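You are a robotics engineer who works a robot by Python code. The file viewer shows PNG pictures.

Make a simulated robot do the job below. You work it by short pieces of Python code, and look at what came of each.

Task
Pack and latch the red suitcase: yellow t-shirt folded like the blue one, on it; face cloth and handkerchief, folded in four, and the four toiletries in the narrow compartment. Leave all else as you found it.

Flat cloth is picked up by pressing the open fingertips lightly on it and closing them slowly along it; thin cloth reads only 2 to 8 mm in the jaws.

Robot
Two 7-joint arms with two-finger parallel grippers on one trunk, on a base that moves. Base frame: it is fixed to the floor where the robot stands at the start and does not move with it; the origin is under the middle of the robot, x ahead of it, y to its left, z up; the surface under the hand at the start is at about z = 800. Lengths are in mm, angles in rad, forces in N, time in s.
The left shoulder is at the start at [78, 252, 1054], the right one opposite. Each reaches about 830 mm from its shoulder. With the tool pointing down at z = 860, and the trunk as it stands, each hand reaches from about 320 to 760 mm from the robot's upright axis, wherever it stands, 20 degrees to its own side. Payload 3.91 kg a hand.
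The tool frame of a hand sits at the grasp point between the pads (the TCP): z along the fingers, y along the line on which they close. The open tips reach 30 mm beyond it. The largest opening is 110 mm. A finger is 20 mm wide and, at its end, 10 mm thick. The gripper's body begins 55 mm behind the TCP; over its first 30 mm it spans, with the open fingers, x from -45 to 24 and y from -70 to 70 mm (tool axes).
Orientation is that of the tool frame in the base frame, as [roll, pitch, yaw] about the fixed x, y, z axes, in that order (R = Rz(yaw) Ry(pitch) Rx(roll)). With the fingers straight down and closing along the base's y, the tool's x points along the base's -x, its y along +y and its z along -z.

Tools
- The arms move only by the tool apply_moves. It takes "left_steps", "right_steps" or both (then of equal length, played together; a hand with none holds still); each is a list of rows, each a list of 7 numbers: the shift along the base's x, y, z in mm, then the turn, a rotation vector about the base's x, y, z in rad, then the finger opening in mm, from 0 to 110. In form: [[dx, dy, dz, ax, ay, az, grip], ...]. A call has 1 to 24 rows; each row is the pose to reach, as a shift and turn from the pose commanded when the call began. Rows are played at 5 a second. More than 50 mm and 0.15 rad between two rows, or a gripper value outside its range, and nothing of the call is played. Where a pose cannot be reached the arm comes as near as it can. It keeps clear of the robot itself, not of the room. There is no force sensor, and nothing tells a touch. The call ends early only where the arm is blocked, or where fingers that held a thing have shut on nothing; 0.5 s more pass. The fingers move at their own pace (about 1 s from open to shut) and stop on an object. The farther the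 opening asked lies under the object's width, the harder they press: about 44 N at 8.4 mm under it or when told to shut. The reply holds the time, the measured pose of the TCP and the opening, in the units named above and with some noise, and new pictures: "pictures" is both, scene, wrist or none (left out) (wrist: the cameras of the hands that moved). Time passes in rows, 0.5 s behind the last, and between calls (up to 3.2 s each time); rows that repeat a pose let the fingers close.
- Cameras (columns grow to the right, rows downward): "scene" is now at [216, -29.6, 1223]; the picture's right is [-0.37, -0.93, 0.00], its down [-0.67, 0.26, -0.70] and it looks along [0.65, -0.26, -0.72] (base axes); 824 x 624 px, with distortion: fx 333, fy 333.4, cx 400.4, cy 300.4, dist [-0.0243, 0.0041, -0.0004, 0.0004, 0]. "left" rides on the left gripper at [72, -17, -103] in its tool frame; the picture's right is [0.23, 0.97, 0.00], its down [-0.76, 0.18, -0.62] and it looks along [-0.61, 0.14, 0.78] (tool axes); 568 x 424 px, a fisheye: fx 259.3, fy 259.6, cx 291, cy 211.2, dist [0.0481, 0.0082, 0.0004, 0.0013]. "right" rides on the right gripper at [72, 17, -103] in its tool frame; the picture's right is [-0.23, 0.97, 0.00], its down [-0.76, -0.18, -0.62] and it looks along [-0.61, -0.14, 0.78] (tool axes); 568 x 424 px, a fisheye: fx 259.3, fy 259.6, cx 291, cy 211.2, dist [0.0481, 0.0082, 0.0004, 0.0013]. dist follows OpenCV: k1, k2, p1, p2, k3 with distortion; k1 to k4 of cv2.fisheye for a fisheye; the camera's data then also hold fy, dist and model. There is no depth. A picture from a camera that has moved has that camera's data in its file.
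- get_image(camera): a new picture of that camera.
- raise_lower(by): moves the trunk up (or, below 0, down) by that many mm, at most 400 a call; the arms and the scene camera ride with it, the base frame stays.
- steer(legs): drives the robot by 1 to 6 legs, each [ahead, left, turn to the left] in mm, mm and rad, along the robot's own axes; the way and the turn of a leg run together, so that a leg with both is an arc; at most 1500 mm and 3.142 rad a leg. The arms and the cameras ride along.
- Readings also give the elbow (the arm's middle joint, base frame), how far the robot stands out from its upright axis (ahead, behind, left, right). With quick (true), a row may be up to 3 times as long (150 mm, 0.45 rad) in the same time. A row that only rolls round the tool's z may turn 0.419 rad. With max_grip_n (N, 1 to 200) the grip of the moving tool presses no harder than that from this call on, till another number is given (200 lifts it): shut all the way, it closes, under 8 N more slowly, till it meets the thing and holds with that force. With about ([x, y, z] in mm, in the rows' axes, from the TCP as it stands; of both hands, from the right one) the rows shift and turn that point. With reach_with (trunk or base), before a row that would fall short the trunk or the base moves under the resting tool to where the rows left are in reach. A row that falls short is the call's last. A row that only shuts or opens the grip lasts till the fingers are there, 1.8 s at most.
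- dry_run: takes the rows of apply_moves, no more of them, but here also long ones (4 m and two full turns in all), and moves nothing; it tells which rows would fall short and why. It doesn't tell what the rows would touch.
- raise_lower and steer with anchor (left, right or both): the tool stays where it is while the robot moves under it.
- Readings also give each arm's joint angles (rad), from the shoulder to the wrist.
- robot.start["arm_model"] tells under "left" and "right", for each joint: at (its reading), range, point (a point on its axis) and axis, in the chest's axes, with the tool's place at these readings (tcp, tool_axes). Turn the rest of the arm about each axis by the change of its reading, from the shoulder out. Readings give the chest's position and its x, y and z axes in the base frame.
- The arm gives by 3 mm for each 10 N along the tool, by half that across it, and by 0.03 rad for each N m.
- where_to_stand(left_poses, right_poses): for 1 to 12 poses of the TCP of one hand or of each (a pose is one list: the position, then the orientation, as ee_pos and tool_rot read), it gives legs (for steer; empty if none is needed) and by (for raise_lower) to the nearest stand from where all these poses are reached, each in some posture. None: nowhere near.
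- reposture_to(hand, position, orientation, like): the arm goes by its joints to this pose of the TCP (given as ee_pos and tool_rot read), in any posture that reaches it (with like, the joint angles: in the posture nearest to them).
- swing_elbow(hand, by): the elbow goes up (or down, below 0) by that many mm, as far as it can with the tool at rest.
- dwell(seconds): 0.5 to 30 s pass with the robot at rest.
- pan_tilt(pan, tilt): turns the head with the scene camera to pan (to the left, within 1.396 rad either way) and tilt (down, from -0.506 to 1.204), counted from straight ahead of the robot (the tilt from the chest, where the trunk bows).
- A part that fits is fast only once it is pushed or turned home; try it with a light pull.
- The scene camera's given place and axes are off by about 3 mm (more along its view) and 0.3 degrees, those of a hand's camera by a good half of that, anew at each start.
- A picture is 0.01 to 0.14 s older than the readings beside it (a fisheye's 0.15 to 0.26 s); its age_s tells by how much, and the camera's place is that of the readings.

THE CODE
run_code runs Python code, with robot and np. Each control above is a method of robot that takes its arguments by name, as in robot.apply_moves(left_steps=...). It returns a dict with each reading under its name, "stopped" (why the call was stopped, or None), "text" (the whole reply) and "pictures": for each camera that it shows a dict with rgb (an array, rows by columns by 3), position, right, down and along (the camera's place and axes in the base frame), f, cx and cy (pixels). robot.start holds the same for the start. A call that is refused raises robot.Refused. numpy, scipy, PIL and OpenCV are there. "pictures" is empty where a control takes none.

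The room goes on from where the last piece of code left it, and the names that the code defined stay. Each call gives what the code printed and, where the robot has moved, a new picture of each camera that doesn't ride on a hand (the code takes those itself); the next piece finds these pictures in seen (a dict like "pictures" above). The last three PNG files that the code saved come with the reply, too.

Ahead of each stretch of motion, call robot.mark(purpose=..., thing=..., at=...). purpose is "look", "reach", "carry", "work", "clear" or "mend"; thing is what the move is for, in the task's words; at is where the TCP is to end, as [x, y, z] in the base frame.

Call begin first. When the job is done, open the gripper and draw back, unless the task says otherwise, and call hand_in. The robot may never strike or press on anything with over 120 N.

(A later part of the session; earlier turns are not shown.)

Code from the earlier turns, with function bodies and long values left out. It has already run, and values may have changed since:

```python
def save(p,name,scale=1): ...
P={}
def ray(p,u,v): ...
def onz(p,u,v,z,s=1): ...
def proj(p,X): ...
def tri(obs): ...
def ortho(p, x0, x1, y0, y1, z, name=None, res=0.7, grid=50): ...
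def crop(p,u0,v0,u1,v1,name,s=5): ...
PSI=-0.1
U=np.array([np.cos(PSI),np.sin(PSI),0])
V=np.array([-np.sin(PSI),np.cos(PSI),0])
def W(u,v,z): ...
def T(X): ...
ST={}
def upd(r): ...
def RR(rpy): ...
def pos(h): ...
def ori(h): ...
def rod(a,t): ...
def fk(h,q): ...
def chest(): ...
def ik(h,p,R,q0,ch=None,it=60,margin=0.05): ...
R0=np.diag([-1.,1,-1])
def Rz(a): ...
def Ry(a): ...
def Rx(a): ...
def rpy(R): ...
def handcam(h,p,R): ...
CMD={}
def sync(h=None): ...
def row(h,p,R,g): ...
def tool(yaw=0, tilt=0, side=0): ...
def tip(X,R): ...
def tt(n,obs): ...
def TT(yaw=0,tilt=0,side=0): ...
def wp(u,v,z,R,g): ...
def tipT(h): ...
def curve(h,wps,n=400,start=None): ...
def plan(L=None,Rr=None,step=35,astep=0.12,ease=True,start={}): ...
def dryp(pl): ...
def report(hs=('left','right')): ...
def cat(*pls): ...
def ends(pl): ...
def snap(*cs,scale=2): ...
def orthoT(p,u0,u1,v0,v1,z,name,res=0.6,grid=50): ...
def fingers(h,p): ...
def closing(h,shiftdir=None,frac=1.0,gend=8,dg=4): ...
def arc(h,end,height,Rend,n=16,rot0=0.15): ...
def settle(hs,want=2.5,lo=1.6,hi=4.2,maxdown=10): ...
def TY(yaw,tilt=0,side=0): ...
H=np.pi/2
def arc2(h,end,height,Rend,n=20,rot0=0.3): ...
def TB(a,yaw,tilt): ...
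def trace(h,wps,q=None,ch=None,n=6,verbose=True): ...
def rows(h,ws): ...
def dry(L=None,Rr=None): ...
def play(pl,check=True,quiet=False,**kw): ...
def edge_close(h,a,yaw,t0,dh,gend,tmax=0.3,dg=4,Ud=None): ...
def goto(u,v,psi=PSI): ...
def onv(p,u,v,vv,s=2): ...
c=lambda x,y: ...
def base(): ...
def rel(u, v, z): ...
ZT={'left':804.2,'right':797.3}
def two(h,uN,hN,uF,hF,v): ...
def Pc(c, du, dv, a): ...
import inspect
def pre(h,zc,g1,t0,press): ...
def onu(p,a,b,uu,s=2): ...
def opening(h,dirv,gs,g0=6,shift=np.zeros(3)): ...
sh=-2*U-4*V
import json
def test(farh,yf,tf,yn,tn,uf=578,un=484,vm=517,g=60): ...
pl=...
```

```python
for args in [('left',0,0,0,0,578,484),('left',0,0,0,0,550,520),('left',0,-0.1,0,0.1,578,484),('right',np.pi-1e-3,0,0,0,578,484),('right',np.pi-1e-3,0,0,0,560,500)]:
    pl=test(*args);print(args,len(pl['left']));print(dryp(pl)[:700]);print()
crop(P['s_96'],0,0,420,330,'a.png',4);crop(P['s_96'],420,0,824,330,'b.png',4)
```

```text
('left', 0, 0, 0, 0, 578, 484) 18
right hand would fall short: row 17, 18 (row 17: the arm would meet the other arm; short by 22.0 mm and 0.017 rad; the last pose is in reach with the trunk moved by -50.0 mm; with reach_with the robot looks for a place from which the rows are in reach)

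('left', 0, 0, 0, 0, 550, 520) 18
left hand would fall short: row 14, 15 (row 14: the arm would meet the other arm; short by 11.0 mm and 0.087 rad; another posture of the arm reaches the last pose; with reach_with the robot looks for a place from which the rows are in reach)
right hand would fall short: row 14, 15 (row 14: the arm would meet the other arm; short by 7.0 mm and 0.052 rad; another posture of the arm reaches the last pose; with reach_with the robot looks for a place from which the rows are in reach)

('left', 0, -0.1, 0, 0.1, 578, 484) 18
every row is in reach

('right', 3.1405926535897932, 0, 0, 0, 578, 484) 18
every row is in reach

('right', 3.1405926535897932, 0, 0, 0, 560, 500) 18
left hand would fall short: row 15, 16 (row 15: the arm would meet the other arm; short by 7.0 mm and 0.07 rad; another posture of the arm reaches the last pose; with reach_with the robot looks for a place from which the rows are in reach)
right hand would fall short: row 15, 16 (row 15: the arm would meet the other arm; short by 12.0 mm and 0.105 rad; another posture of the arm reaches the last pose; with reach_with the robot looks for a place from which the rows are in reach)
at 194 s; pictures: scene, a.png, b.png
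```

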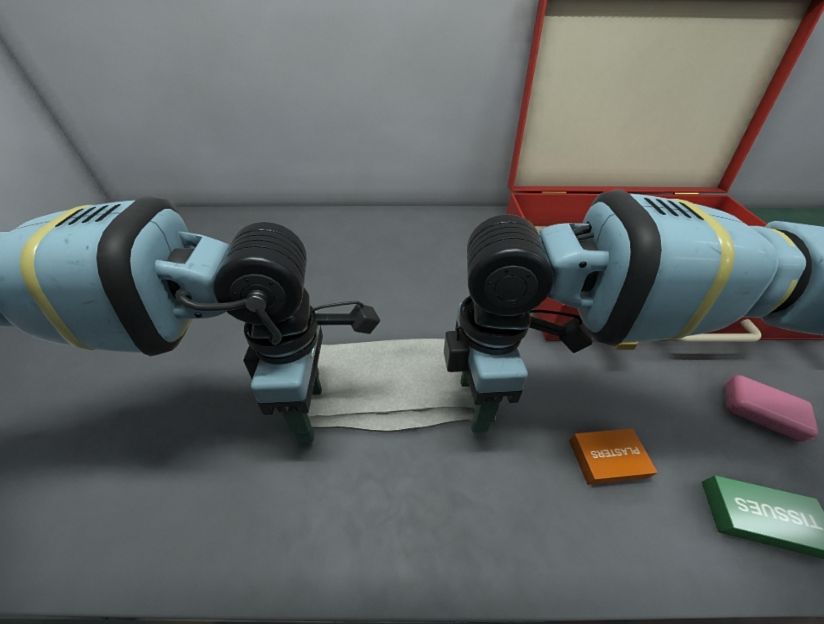

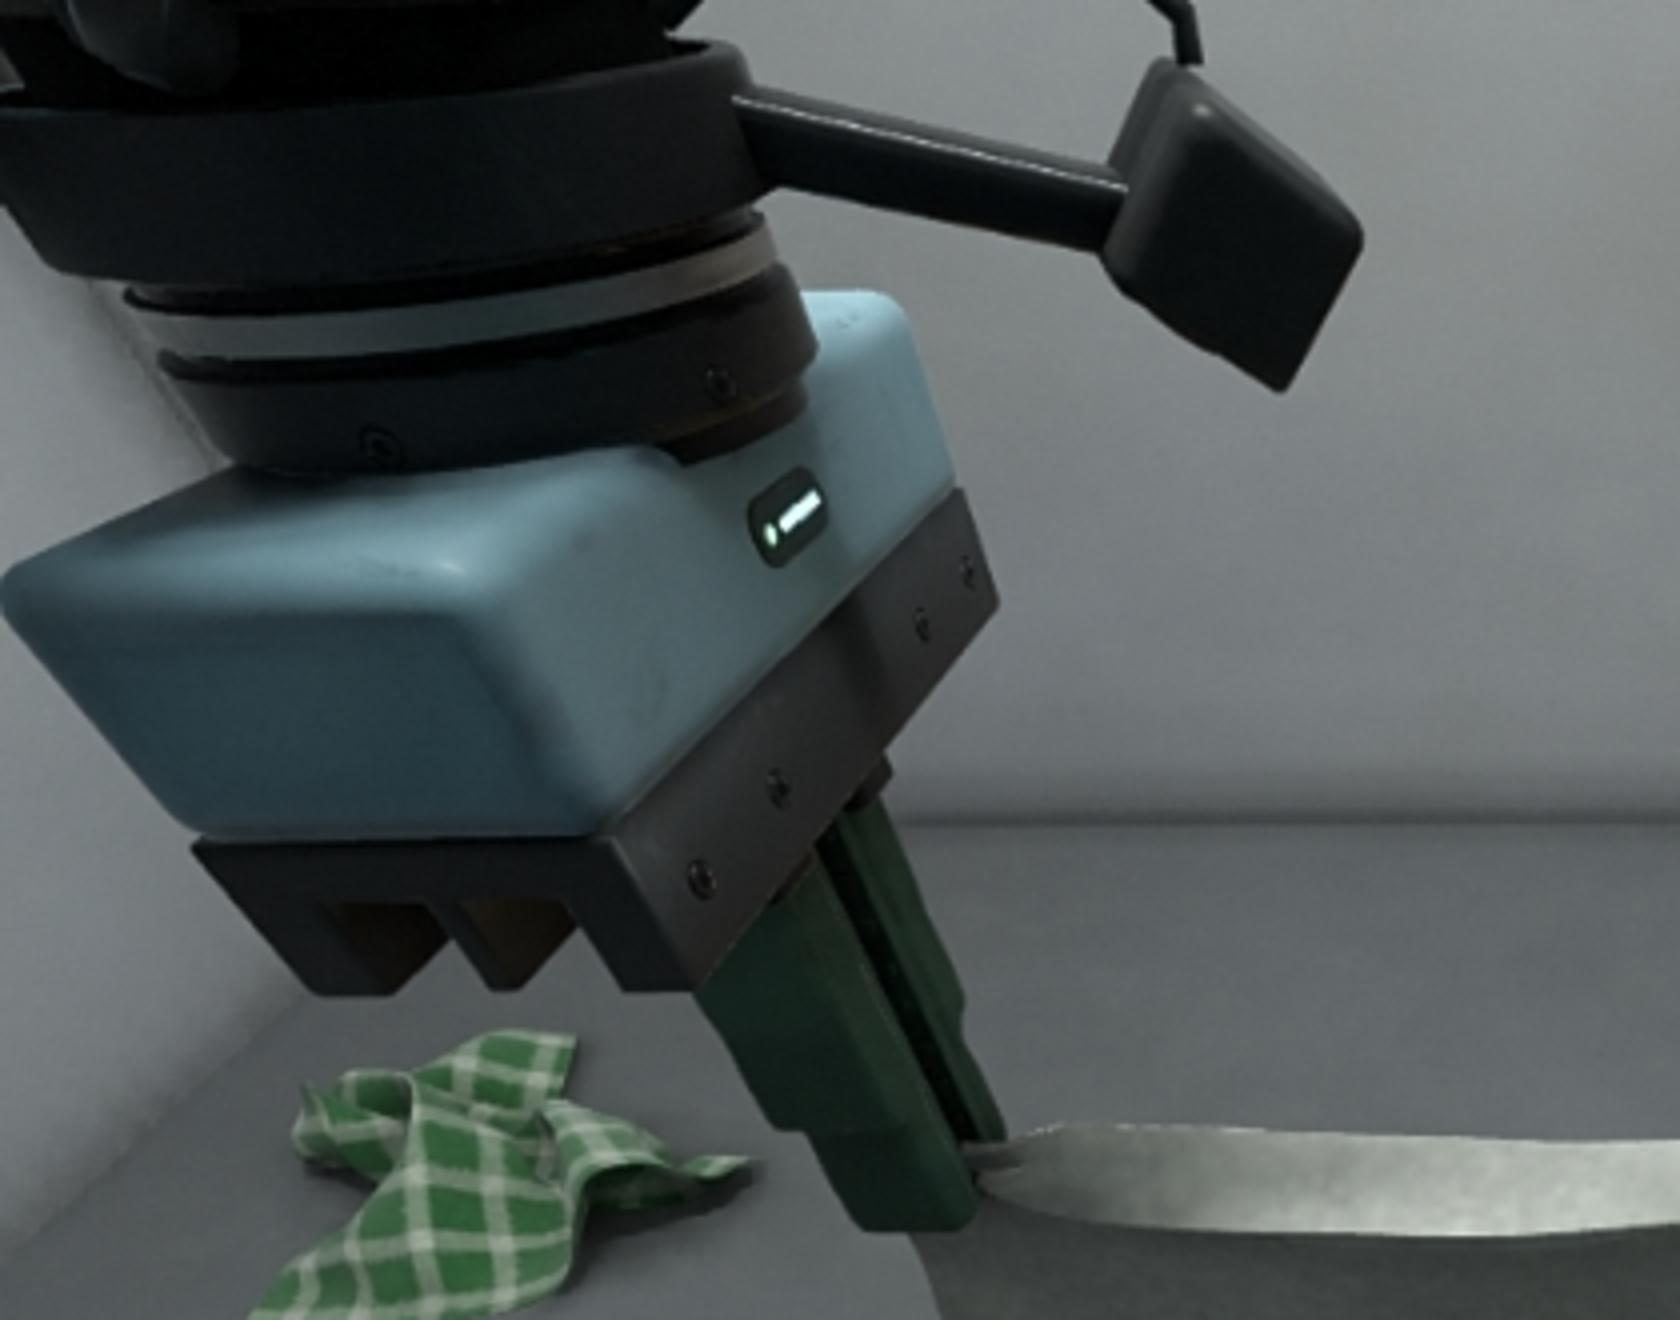

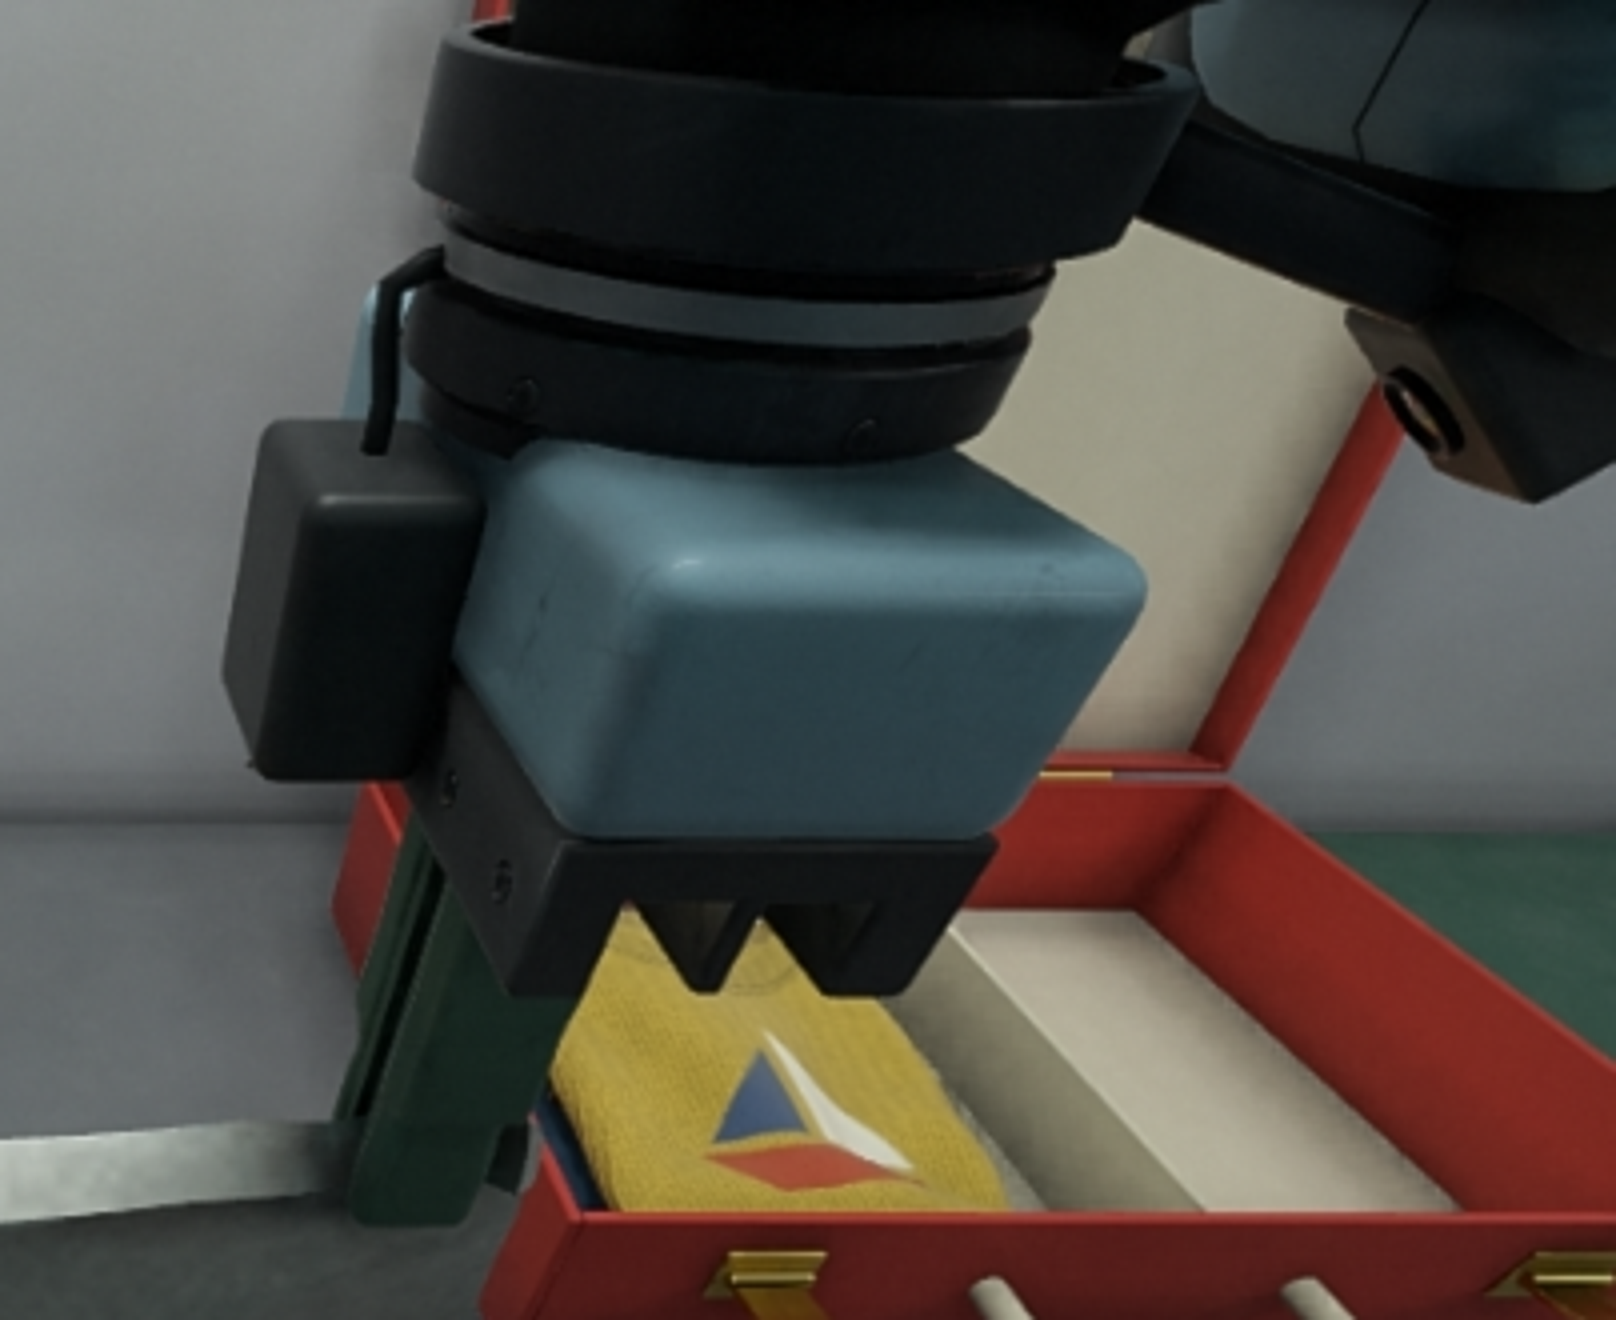

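```python
p=P['s_96']
for uu in(452,462,472): print('cam',onu(p,682,120,uu),onu(p,640,195,uu))
print('ring',onu(p,1048,75,452),onu(p,1428,60,440),'box',onu(p,950,335,465),onu(p,968,215,455))
# reach at the suitcase, side by side, for a few stands
def chest_at(u0,v0,psi=PSI):
    c,C=chest();x,y,th=ST['robot x, y, heading'];M=Rz(psi-th)
    return W(u0,v0,0)+M@(c-np.array([x,y,0])),M@C
def chk(h,w,u0,v0,psi=PSI,q=None):
    q,e,a,pts=ik(h,w[0],w[1],ST[h+'_joint angles'] if q is None else q,chest_at(u0,v0,psi))
    return q.round(2).tolist(),round(e,1),round(a,2),T(pts[3]).round().tolist()
for u0,v0 in((110,60),(110,0),(110,-60)):
    print(u0,v0)
    for u,z,t in((890,935,0.45),(820,880,0.35),(755,830,0.25)):
        print(' L',u,chk('left',wp(u,-39,z,TY(H,t,-0.16),0),u0,v0))
        print(' R',u,chk('right',wp(u,-131,z,TY(H,t,0.16),0),u0,v0))
print(T(TY(H,0.3,0.16)[:,2]*100))
```

```text
cam [ 452.   532.8 1193.1] [ 452.   544.7 1178.3]
cam [ 462.   534.3 1191.5] [ 462.   546.9 1175.8]
cam [ 472.   535.8 1189.8] [ 472.   549.  1173.2]
ring [ 452.   453.3 1201.3] [ 440.   381.6 1206.1] box [ 465.   462.5 1138.4] [ 455.   465.1 1173.1]
110 60
 L 890 ([2.26, -0.35, -1.57, 0.24, -1.63, 1.14, -0.99], np.float64(34.3), np.float64(0.07), [487.0, 166.0, 1089.0])
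 R 890 ([2.24, 0.33, -1.49, 0.78, 1.51, -1.24, -1.15], np.float64(0.0), np.float64(0.0), [509.0, -273.0, 1087.0])
 L 820 ([2.2, -0.34, -1.57, 0.36, -1.64, 1.24, -0.88], np.float64(0.3), np.float64(0.0), [491.0, 171.0, 1070.0])
 R 820 ([2.18, 0.53, -1.54, 1.21, 1.49, -1.26, -0.91], np.float64(0.1), np.float64(0.0), [488.0, -336.0, 1065.0])
 L 755 ([2.14, -0.11, -1.62, 0.91, -1.67, 1.26, -0.55], np.float64(0.2), np.float64(0.0), [515.0, 242.0, 1052.0])
 R 755 ([2.12, 0.64, -1.58, 1.47, 1.48, -1.26, -0.76], np.float64(0.0), np.float64(0.0), [470.0, -370.0, 1048.0])
110 0
 L 890 ([2.26, -0.21, -1.56, 0.38, -1.63, 1.19, -0.99], np.float64(20.2), np.float64(0.01), [488.0, 107.0, 1090.0])
 R 890 ([2.24, 0.2, -1.49, 0.72, 1.48, -1.24, -1.08], np.float64(0.0), np.float64(0.0), [516.0, -291.0, 1089.0])
 L 820 ([2.2, -0.04, -1.58, 0.79, -1.67, 1.25, -0.74], np.float64(0.0), np.float64(0.0), [518.0, 205.0, 1073.0])
 R 820 ([2.18, 0.4, -1.54, 1.17, 1.46, -1.26, -0.82], np.float64(0.1), np.float64(0.0), [504.0, -357.0, 1067.0])
 L 755 ([2.15, 0.08, -1.62, 1.13, -1.68, 1.26, -0.52], np.float64(0.2), np.float64(0.0), [522.0, 247.0, 1053.0])
 R 755 ([2.12, 0.51, -1.58, 1.43, 1.46, -1.27, -0.66], np.float64(0.1), np.float64(0.0), [491.0, -392.0, 1048.0])
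110 -60
 L 890 ([2.26, -0.17, -1.51, 0.28, -1.63, 1.22, -1.15], np.float64(0.3), np.float64(0.0), [508.0, 103.0, 1093.0])
 R 890 ([2.25, 0.03, -1.5, 0.56, 1.48, -1.23, -1.07], np.float64(0.1), np.float64(0.0), [518.0, -295.0, 1091.0])
 L 820 ([2.2, 0.15, -1.58, 1.0, -1.68, 1.25, -0.72], np.float64(0.1), np.float64(0.0), [521.0, 208.0, 1073.0])
 R 820 ([2.19, 0.26, -1.55, 1.09, 1.45, -1.26, -0.75], np.float64(0.2), np.float64(0.0), [515.0, -371.0, 1069.0])
 L 755 ([2.15, 0.25, -1.62, 1.28, -1.69, 1.26, -0.54], np.float64(0.0), np.float64(0.0), [518.0, 244.0, 1054.0])
 R 755 ([2.13, 0.37, -1.59, 1.36, 1.44, -1.28, -0.58], np.float64(0.1), np.float64(0.0), [507.0, -406.0, 1048.0])
[ 29.2  15.9 -94.3]
at 194 s; pictures: none, as the robot has not moved
```

```python
a2=0.03
def TA(a,yaw,tilt=0,side=0): return Rz(PSI+a)@Ry(-tilt)@Rx(side)@Rz(yaw)@R0
RN=TA(a2,0,0.12);RF=TA(a2,np.pi,-0.06)
gN=(481,515.0);gF=(575,517.0)
robot.mark(purpose='reach',thing='face cloth',at=W(*gN,870).tolist())
L=[wp(462,622,848,TY(H-0.15,-0.1),60),wp(466,590,858,TY(H/2,0.06),60),wp(476,530,850,TA(a2,0.1,0.12),60),wp(*gN,838,RN,60)]
R_=[wp(484,410,843,TY(H+0.15,-0.1),60),wp(560,440,853,TY(1.5*H,-0.03),60),wp(578,502,845,TA(a2,np.pi-0.1,-0.06),60),wp(*gF,833,RF,60)]
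pl=plan(L,R_,step=30,astep=0.13);print(len(pl['left']))
play(pl)
snap('left','right')
```

```text
14
left tip [480.5 514.5 836.4] err [-0.4 -0.7 -1.6] [ 0.007  0.003 -0.002] gap 58.2 q [2.22, 0.27, -1.66, 1.96, -1.63, 1.51, -1.43]
right tip [574.7 517.4 832.6] err [-0.4  0.4 -0.3] [ 0.001 -0.003  0.007] gap 60.7 q [2.14, 0.15, -1.58, 1.4, 1.63, -1.58, -1.92]
pic l_107
pic r_108
at 197 s; pictures: scene, left.png, right.png
```

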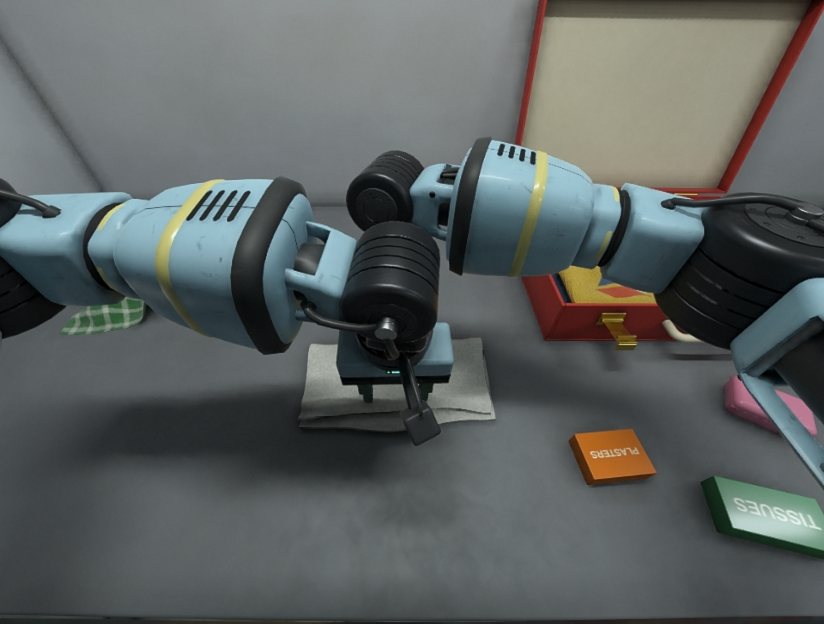

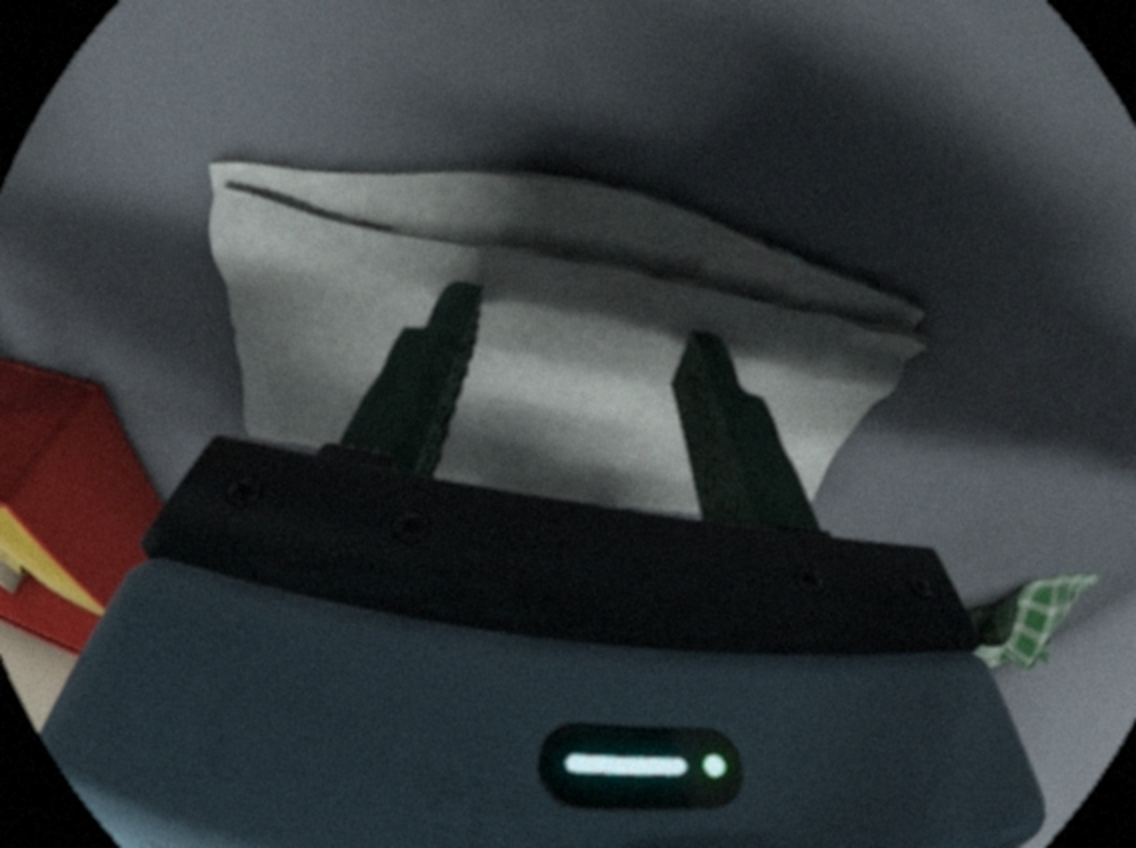

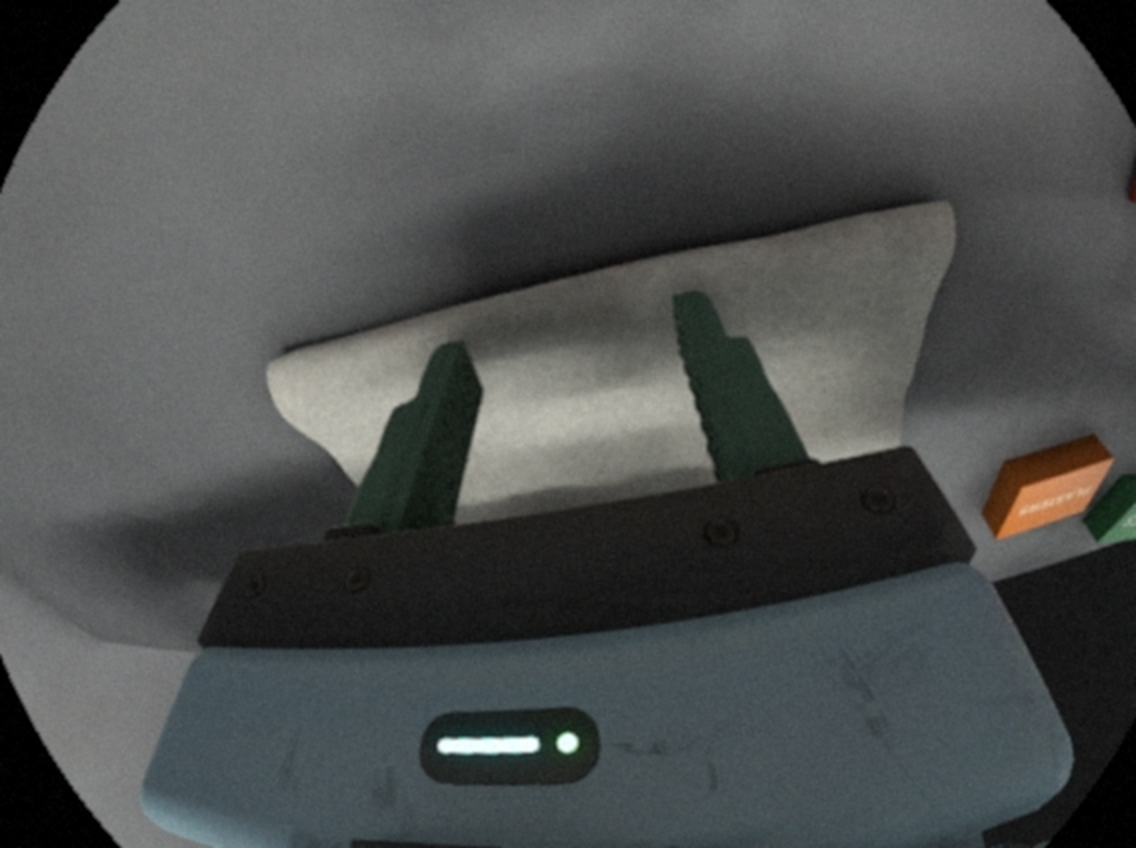

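```python
for n,(a,b),z in [('botR',(210,164),806.2),('topR',(227,184),810),('botL',(923,314),806.2),('topL',(927,347),810),('top mid',(590,265),809),('bot mid',(590,180),806.2),('sideR',(243,420),809),('sideL',(822,490),809)]:
    print('L',n,T(onz(P['l'],a,b,z,2)))
for n,(a,b),z in [('foldL',(268,368),804),('foldR',(950,203),804),('fold mid',(590,270),803),('sideL',(350,475),803),('sideR',(902,440),803)]:
    print('R',n,T(onz(P['r'],a,b,z,2)))
s=seen['scene']
for n,(a,b),z in [('botL',(300,428),804),('botR',(495,419),804),('foldL',(308,344),810),('foldR',(481,338),810)]: print('S',n,T(onz(s,a,b,z)))
orthoT(P['l'],420,620,360,680,808,'a.png',res=0.35,grid=20)
orthoT(P['r'],420,620,360,680,803,'b.png',res=0.35,grid=20)
```

```text
L botR [459.1 380.4 806.2]
L topR [464.  389.3 810. ]
L botL [449.9 641.5 806.2]
L topL [460.7 650.3 810. ]
L top mid [470.  514.1 809. ]
L bot mid [443.3 506.8 806.2]
L sideR [582.8 373.9 809. ]
L sideL [553.5 658.4 809. ]
R foldL [572.1 649.  804. ]
R foldR [592.1 384.2 804. ]
R fold mid [582.2 513.5 803. ]
R sideL [505.4 643.9 803. ]
R sideR [474.9 380.3 803. ]
S botL [452.9 635.7 804. ]
S botR [465.3 382.  804. ]
S foldL [582.7 649.1 810. ]
S foldR [594.6 379.9 810. ]
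at 197 s; pictures: a.png, b.png
```

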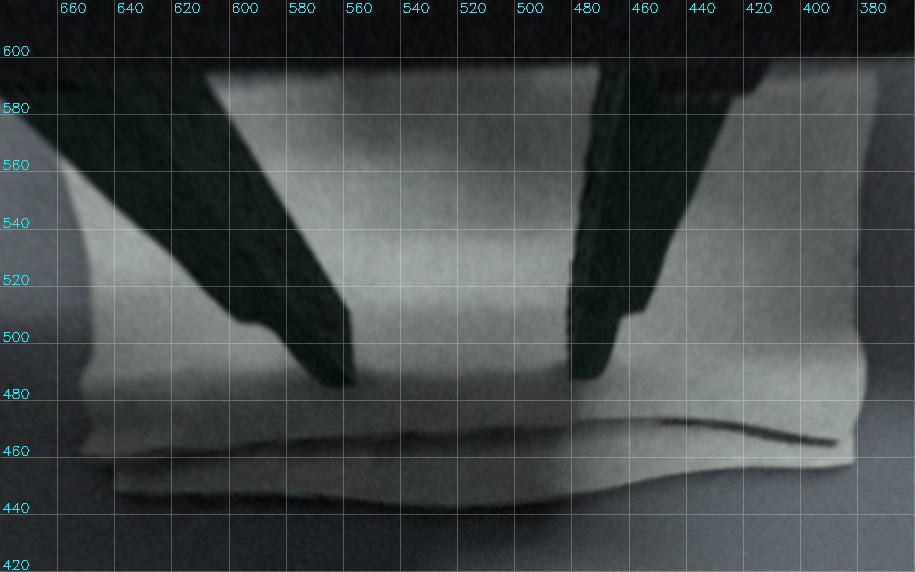

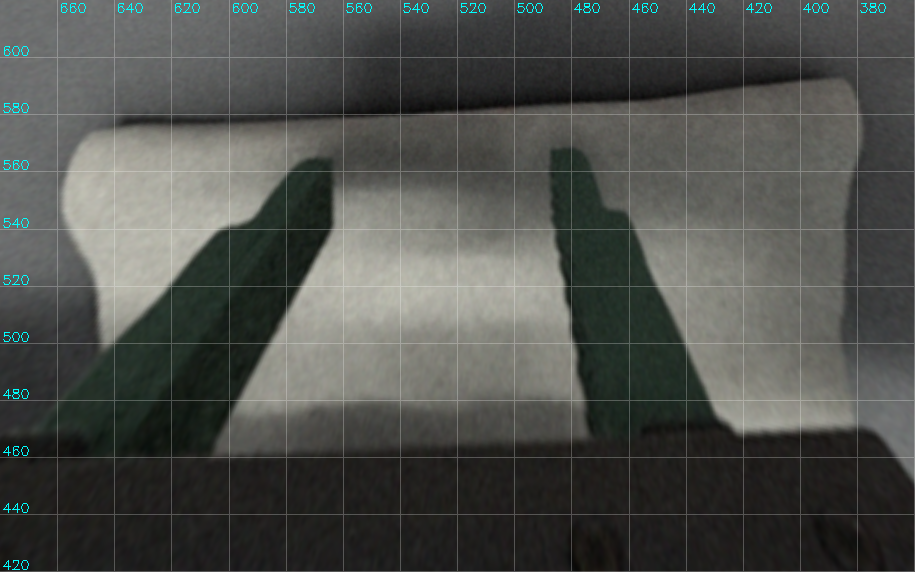

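```python
RN=TA(a2,0,0.17);RF=TA(a2,np.pi,-0.06)
gN=(485,515.2);gF=(571,517.0)
robot.mark(purpose='reach',thing='face cloth',at=W(*gN,838).tolist())
pl={'left':[wp(*gN,z,RN,60) for z in(827,816,810.5,808)],'right':[wp(*gF,z,RF,60) for z in(822,811,805,802)]}
play(pl)
settle(['left','right'],want=3.0,lo=2.2)
snap('left','right')
```

```text
left tip [485.2 515.2 810.3] err [ 0.1 -0.2  2.3] [ 0.005 -0.003 -0.001] gap 58.2 q [2.2, 0.27, -1.72, 1.97, -1.74, 1.46, -1.39]
right tip [570.  518.2 804.2] err [-1.   0.9  2.2] [ 0.009 -0.001  0.004] gap 57.8 q [2.09, 0.15, -1.61, 1.41, 1.59, -1.53, -1.92]
right tip [570.  518.2 804.1] err [-1.2  0.9  3. ] [ 0.008 -0.005  0.005] gap 57.8 q [2.09, 0.16, -1.61, 1.42, 1.59, -1.53, -1.91]
pic l_109
pic r_110
at 200 s; pictures: scene, left.png, right.png
```

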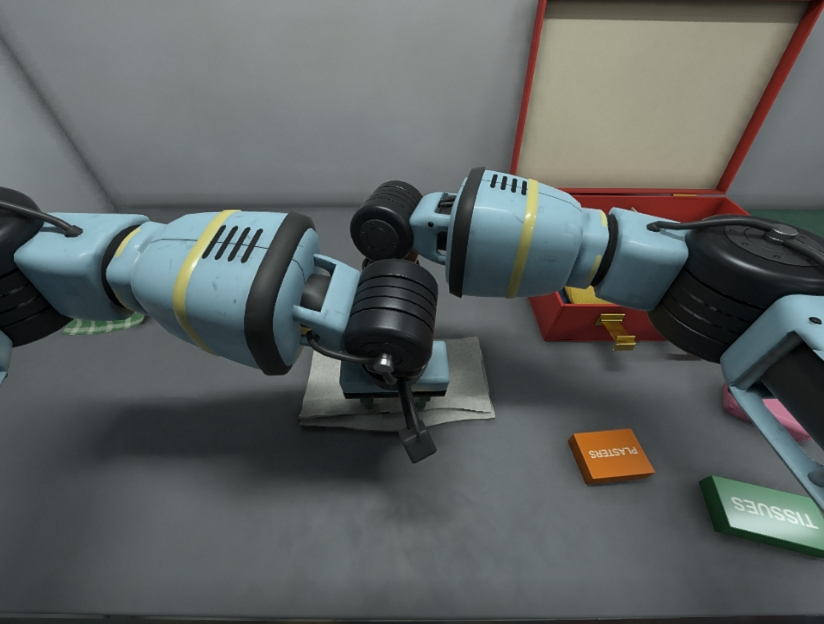

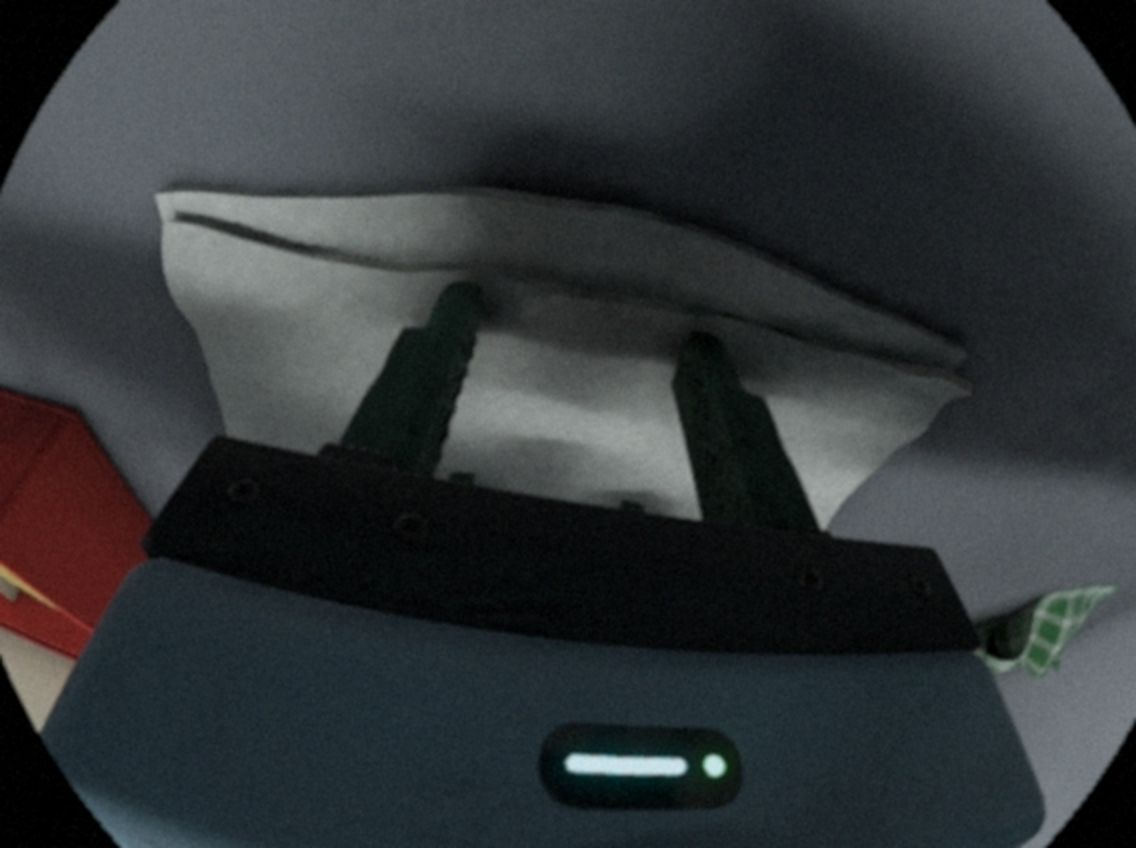

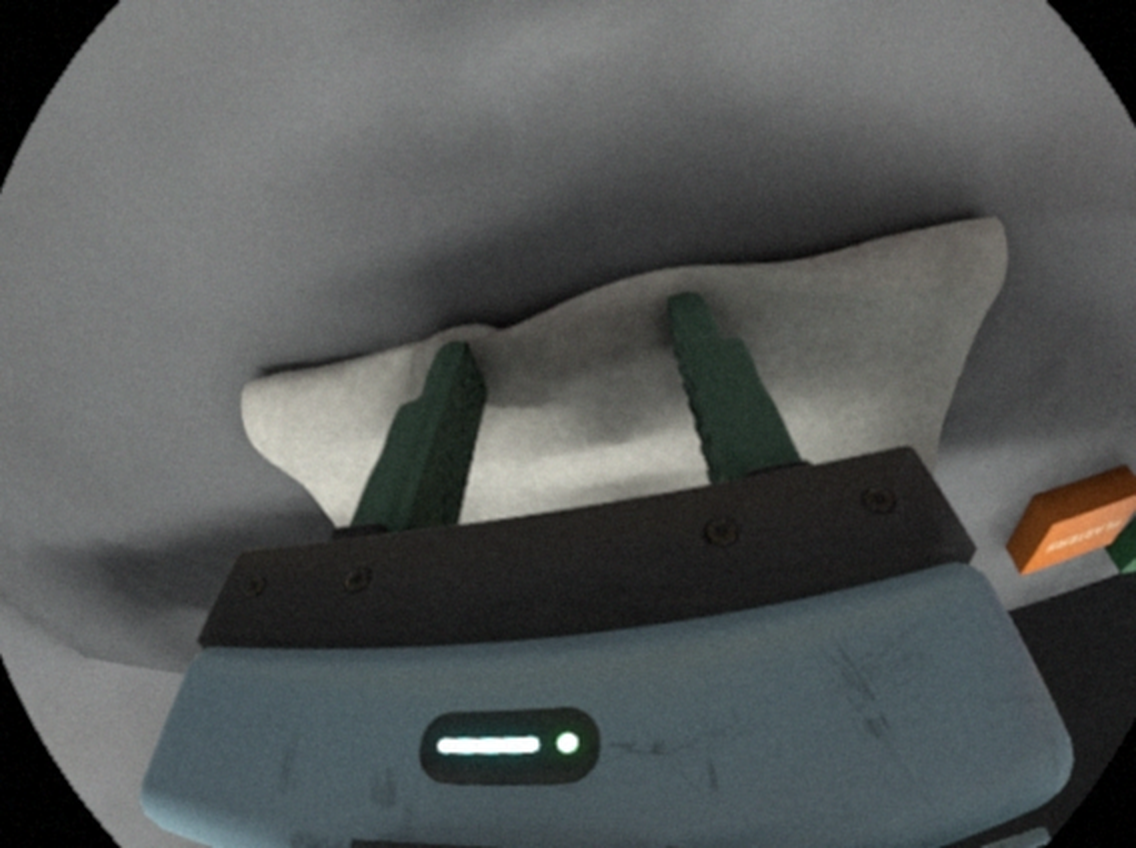

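```python
robot.mark(purpose='work',thing='face cloth',at=W(*gN,838).tolist())
pl={h:closing(h,None,dg=5) for h in('left','right')}
play(pl,check=False)
snap('left','right')
```

```text
left tip [485.1 515.2 810.4] err [ 0.1 -0.1  2.4] [ 0.    -0.003  0.   ] gap 8.2 q [2.19, 0.27, -1.72, 1.98, -1.74, 1.46, -1.39]
right tip [570.1 518.6 806.3] err [-1.1  1.4  5.2] [ 0.005 -0.006  0.002] gap 9.4 q [2.09, 0.15, -1.6, 1.42, 1.58, -1.54, -1.91]
pic l_111
pic r_112
at 205 s; pictures: scene, left.png, right.png
```

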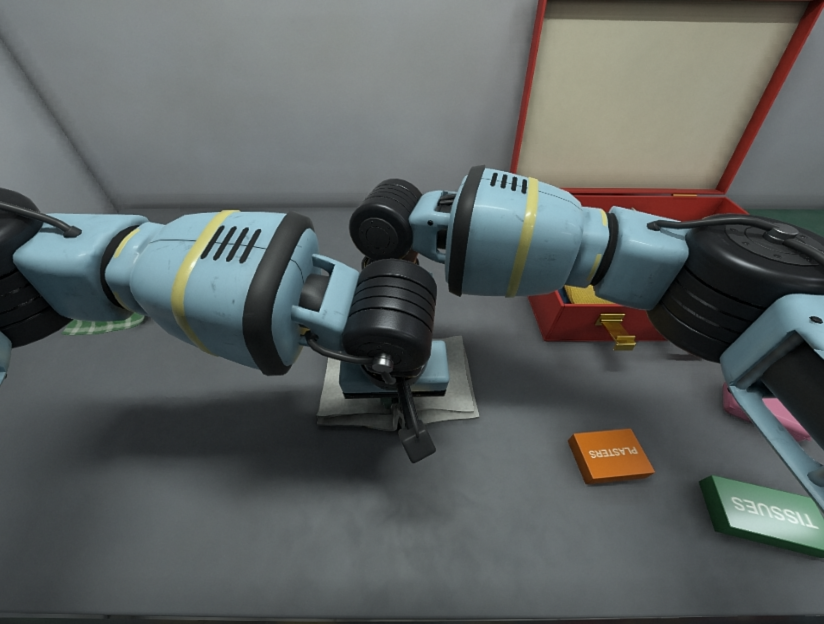

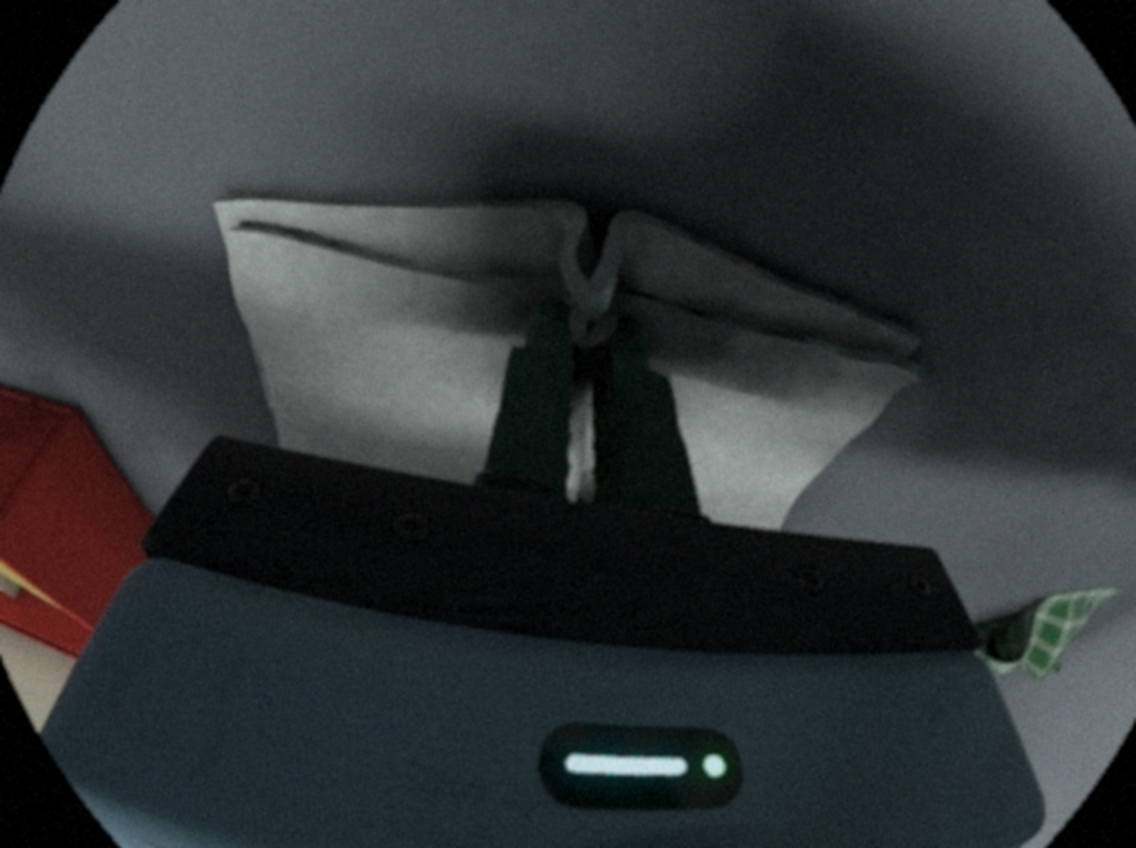

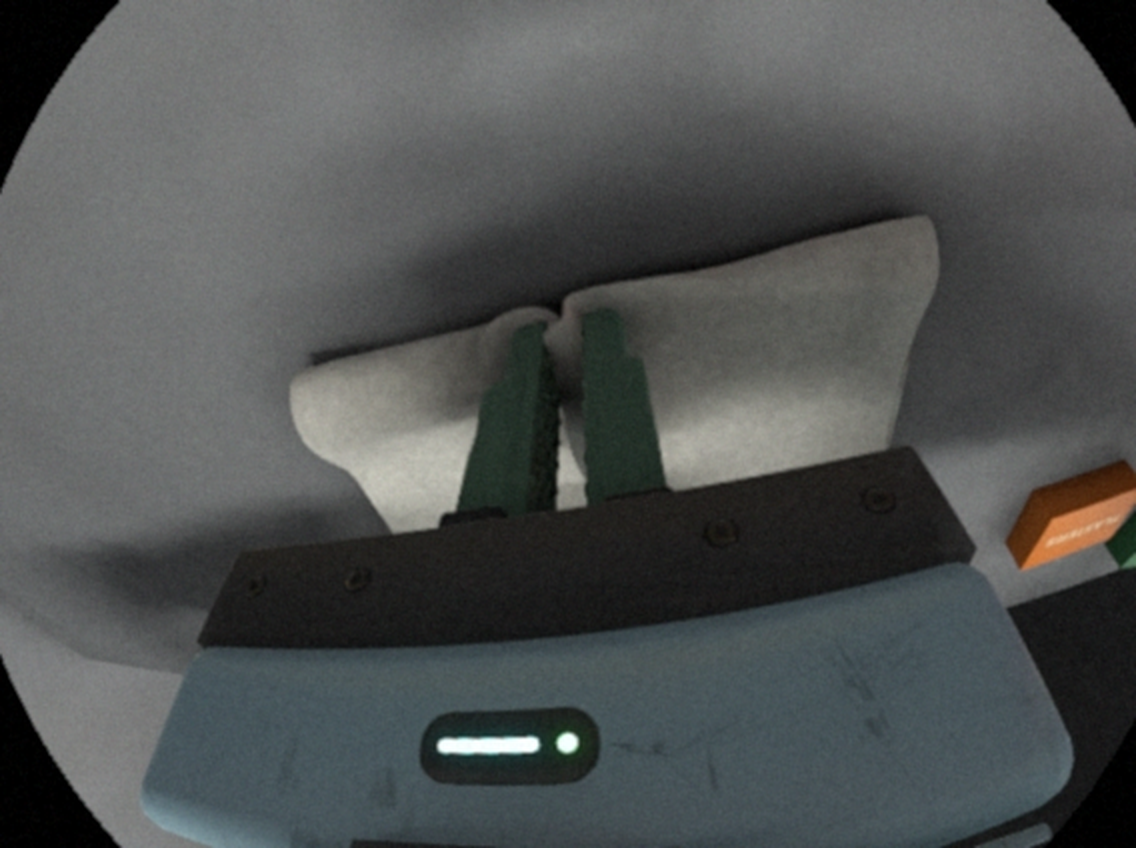

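```python
for u0,v0 in((110,60),(115,30),(110,0)):
    print(u0,v0)
    for v,z,sd in((-163,1010,0),(-163,925,0),(-110,880,-0.15),(-45,830,-0.4)):
        print(' L',v,chk('left',wp(652,v,z,TA(0,0,0.17,sd),0),u0,v0))
        print(' R',v,chk('right',wp(737,v,z,TA(0,np.pi,-0.06,sd),0),u0,v0))
save(P['scene0'],'a.png',2)
save(P['r1'],'b.png',2)
print([k for k in P.keys()])
```

```text
110 60
 L -163 ([2.47, -0.35, -1.49, 0.81, -1.48, 1.61, -1.89], np.float64(46.1), np.float64(0.1), [458.0, 167.0, 1188.0])
 R -163 ([2.4, 0.42, -1.5, 0.99, 1.71, -1.9, -2.54], np.float64(0.1), np.float64(0.0), [489.0, -303.0, 1141.0])
 L -163 ([2.27, -0.35, -1.47, 0.87, -1.68, 1.58, -1.84], np.float64(42.1), np.float64(0.09), [478.0, 167.0, 1135.0])
 R -163 ([2.27, 0.48, -1.53, 1.13, 1.67, -1.76, -2.49], np.float64(0.0), np.float64(0.0), [490.0, -323.0, 1100.0])
 L -110 ([2.22, -0.21, -1.56, 1.09, -1.62, 1.41, -1.85], np.float64(0.2), np.float64(0.0), [504.0, 211.0, 1084.0])
 R -110 ([2.24, 0.32, -1.62, 1.09, 1.6, -1.74, -2.38], np.float64(0.1), np.float64(0.0), [509.0, -270.0, 1087.0])
 L -45 ([2.07, 0.16, -1.56, 1.5, -1.71, 1.14, -1.82], np.float64(0.1), np.float64(0.0), [519.0, 333.0, 1034.0])
 R -45 ([2.18, -0.01, -1.78, 0.81, 1.51, -1.78, -2.35], np.float64(0.0), np.float64(0.0), [517.0, -160.0, 1064.0])
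115 30
 L -163 ([2.45, -0.35, -1.43, 0.82, -1.54, 1.68, -1.92], np.float64(23.3), np.float64(0.06), [466.0, 137.0, 1183.0])
 R -163 ([2.4, 0.38, -1.49, 1.01, 1.72, -1.9, -2.47], np.float64(0.1), np.float64(0.0), [499.0, -319.0, 1142.0])
 L -163 ([2.34, -0.35, -1.57, 0.9, -1.55, 1.55, -1.88], np.float64(12.9), np.float64(0.03), [487.0, 137.0, 1116.0])
 R -163 ([2.27, 0.44, -1.53, 1.15, 1.68, -1.75, -2.42], np.float64(0.0), np.float64(0.0), [500.0, -339.0, 1100.0])
 L -110 ([2.23, -0.1, -1.57, 1.24, -1.62, 1.41, -1.8], np.float64(0.0), np.float64(0.0), [518.0, 216.0, 1086.0])
 R -110 ([2.24, 0.26, -1.62, 1.08, 1.61, -1.74, -2.34], np.float64(0.1), np.float64(0.0), [518.0, -280.0, 1088.0])
 L -45 ([2.07, 0.25, -1.57, 1.6, -1.71, 1.13, -1.81], np.float64(0.0), np.float64(0.0), [520.0, 334.0, 1035.0])
 R -45 ([2.17, -0.1, -1.78, 0.73, 1.52, -1.79, -2.35], np.float64(0.1), np.float64(0.0), [518.0, -162.0, 1062.0])
110 0
 L -163 ([2.51, -0.35, -1.57, 0.78, -1.38, 1.65, -2.0], np.float64(3.2), np.float64(0.01), [467.0, 107.0, 1168.0])
 R -163 ([2.4, 0.29, -1.49, 0.94, 1.72, -1.89, -2.46], np.float64(0.1), np.float64(0.0), [500.0, -322.0, 1144.0])
 L -163 ([2.33, -0.32, -1.57, 0.91, -1.55, 1.58, -1.91], np.float64(0.1), np.float64(0.0), [487.0, 117.0, 1116.0])
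 R -163 ([2.27, 0.36, -1.53, 1.09, 1.68, -1.75, -2.4], np.float64(0.3), np.float64(0.0), [504.0, -344.0, 1101.0])
 L -110 ([2.23, -0.01, -1.57, 1.33, -1.62, 1.4, -1.8], np.float64(0.2), np.float64(0.0), [517.0, 216.0, 1086.0])
 R -110 ([2.23, 0.16, -1.62, 0.98, 1.61, -1.74, -2.34], np.float64(0.1), np.float64(0.0), [517.0, -279.0, 1087.0])
 L -45 ([2.08, 0.33, -1.57, 1.64, -1.69, 1.13, -1.85], np.float64(0.1), np.float64(0.0), [510.0, 330.0, 1036.0])
 R -45 ([2.15, -0.27, -1.79, 0.46, 1.51, -1.79, -2.45], np.float64(0.2), np.float64(0.0), [499.0, -139.0, 1054.0])
['scene0', 'left0', 'right0', 's1', 'r1', 's2', 'l2', 'r2', 's', 's_1', 'l', 'l_2', 'r', 'r_3', 'l_4', 'r_5', 'l_6', 'r_7', 's_8', 'l_9', 'r_10', 's_11', 'l_12', 'r_13', 's_14', 'l_15', 'r_16', 'l_17', 'r_18', 'l_19', 'l_20', 's_21', 's_22', 'l_23', 'r_24', 's_25', 'l_26', 'r_27', 's_28', 'l_29', 's_30', 'l_31', 'r_32', 'l_33', 'r_34', 's_35', 'l_36', 'r_37', 's_38', 'l_39', 'r_40', 's_41', 'r_42', 'r_43', 'r_44', 's_45', 's_46', 'l_47', 'r_48', 's_49', 'r_50', 'lidR', 's_51', 'r_52', 's3', 'lidR2', 's_53', 'r_54', 's_55', 'r_56', 'latchL', 's_57', 'r_58', 's_59', 'l_60', 's_61', 'l_62', 's_63', 'l_64', 'r_65', 'l_66', 'r_67', 'l_68', 'l_69', 's_70', 'l_71', 's_72', 'l_73', 'r_74', 's_75', 'l_76', 'r_77', 'l_78', 'r_79', 'l_80', 'r_81', 's_82', 's_83', 'l_84', 'r_85', 'l_86', 'r_87', 's_88', 'l_89', 'r_90', 'l_91', 'r_92', 'l_93', 'r_94', 's_95', 's_96', 'r_97', 'l_98', 'r_99', 's_100', 'l_101', 'r_102', 's_103', 'l_104', 'r_105', 's_106', 'l_107', 'r_108', 'l_109', 'r_110', 'l_111', 'r_112']
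at 205 s; pictures: a.png, b.png
```

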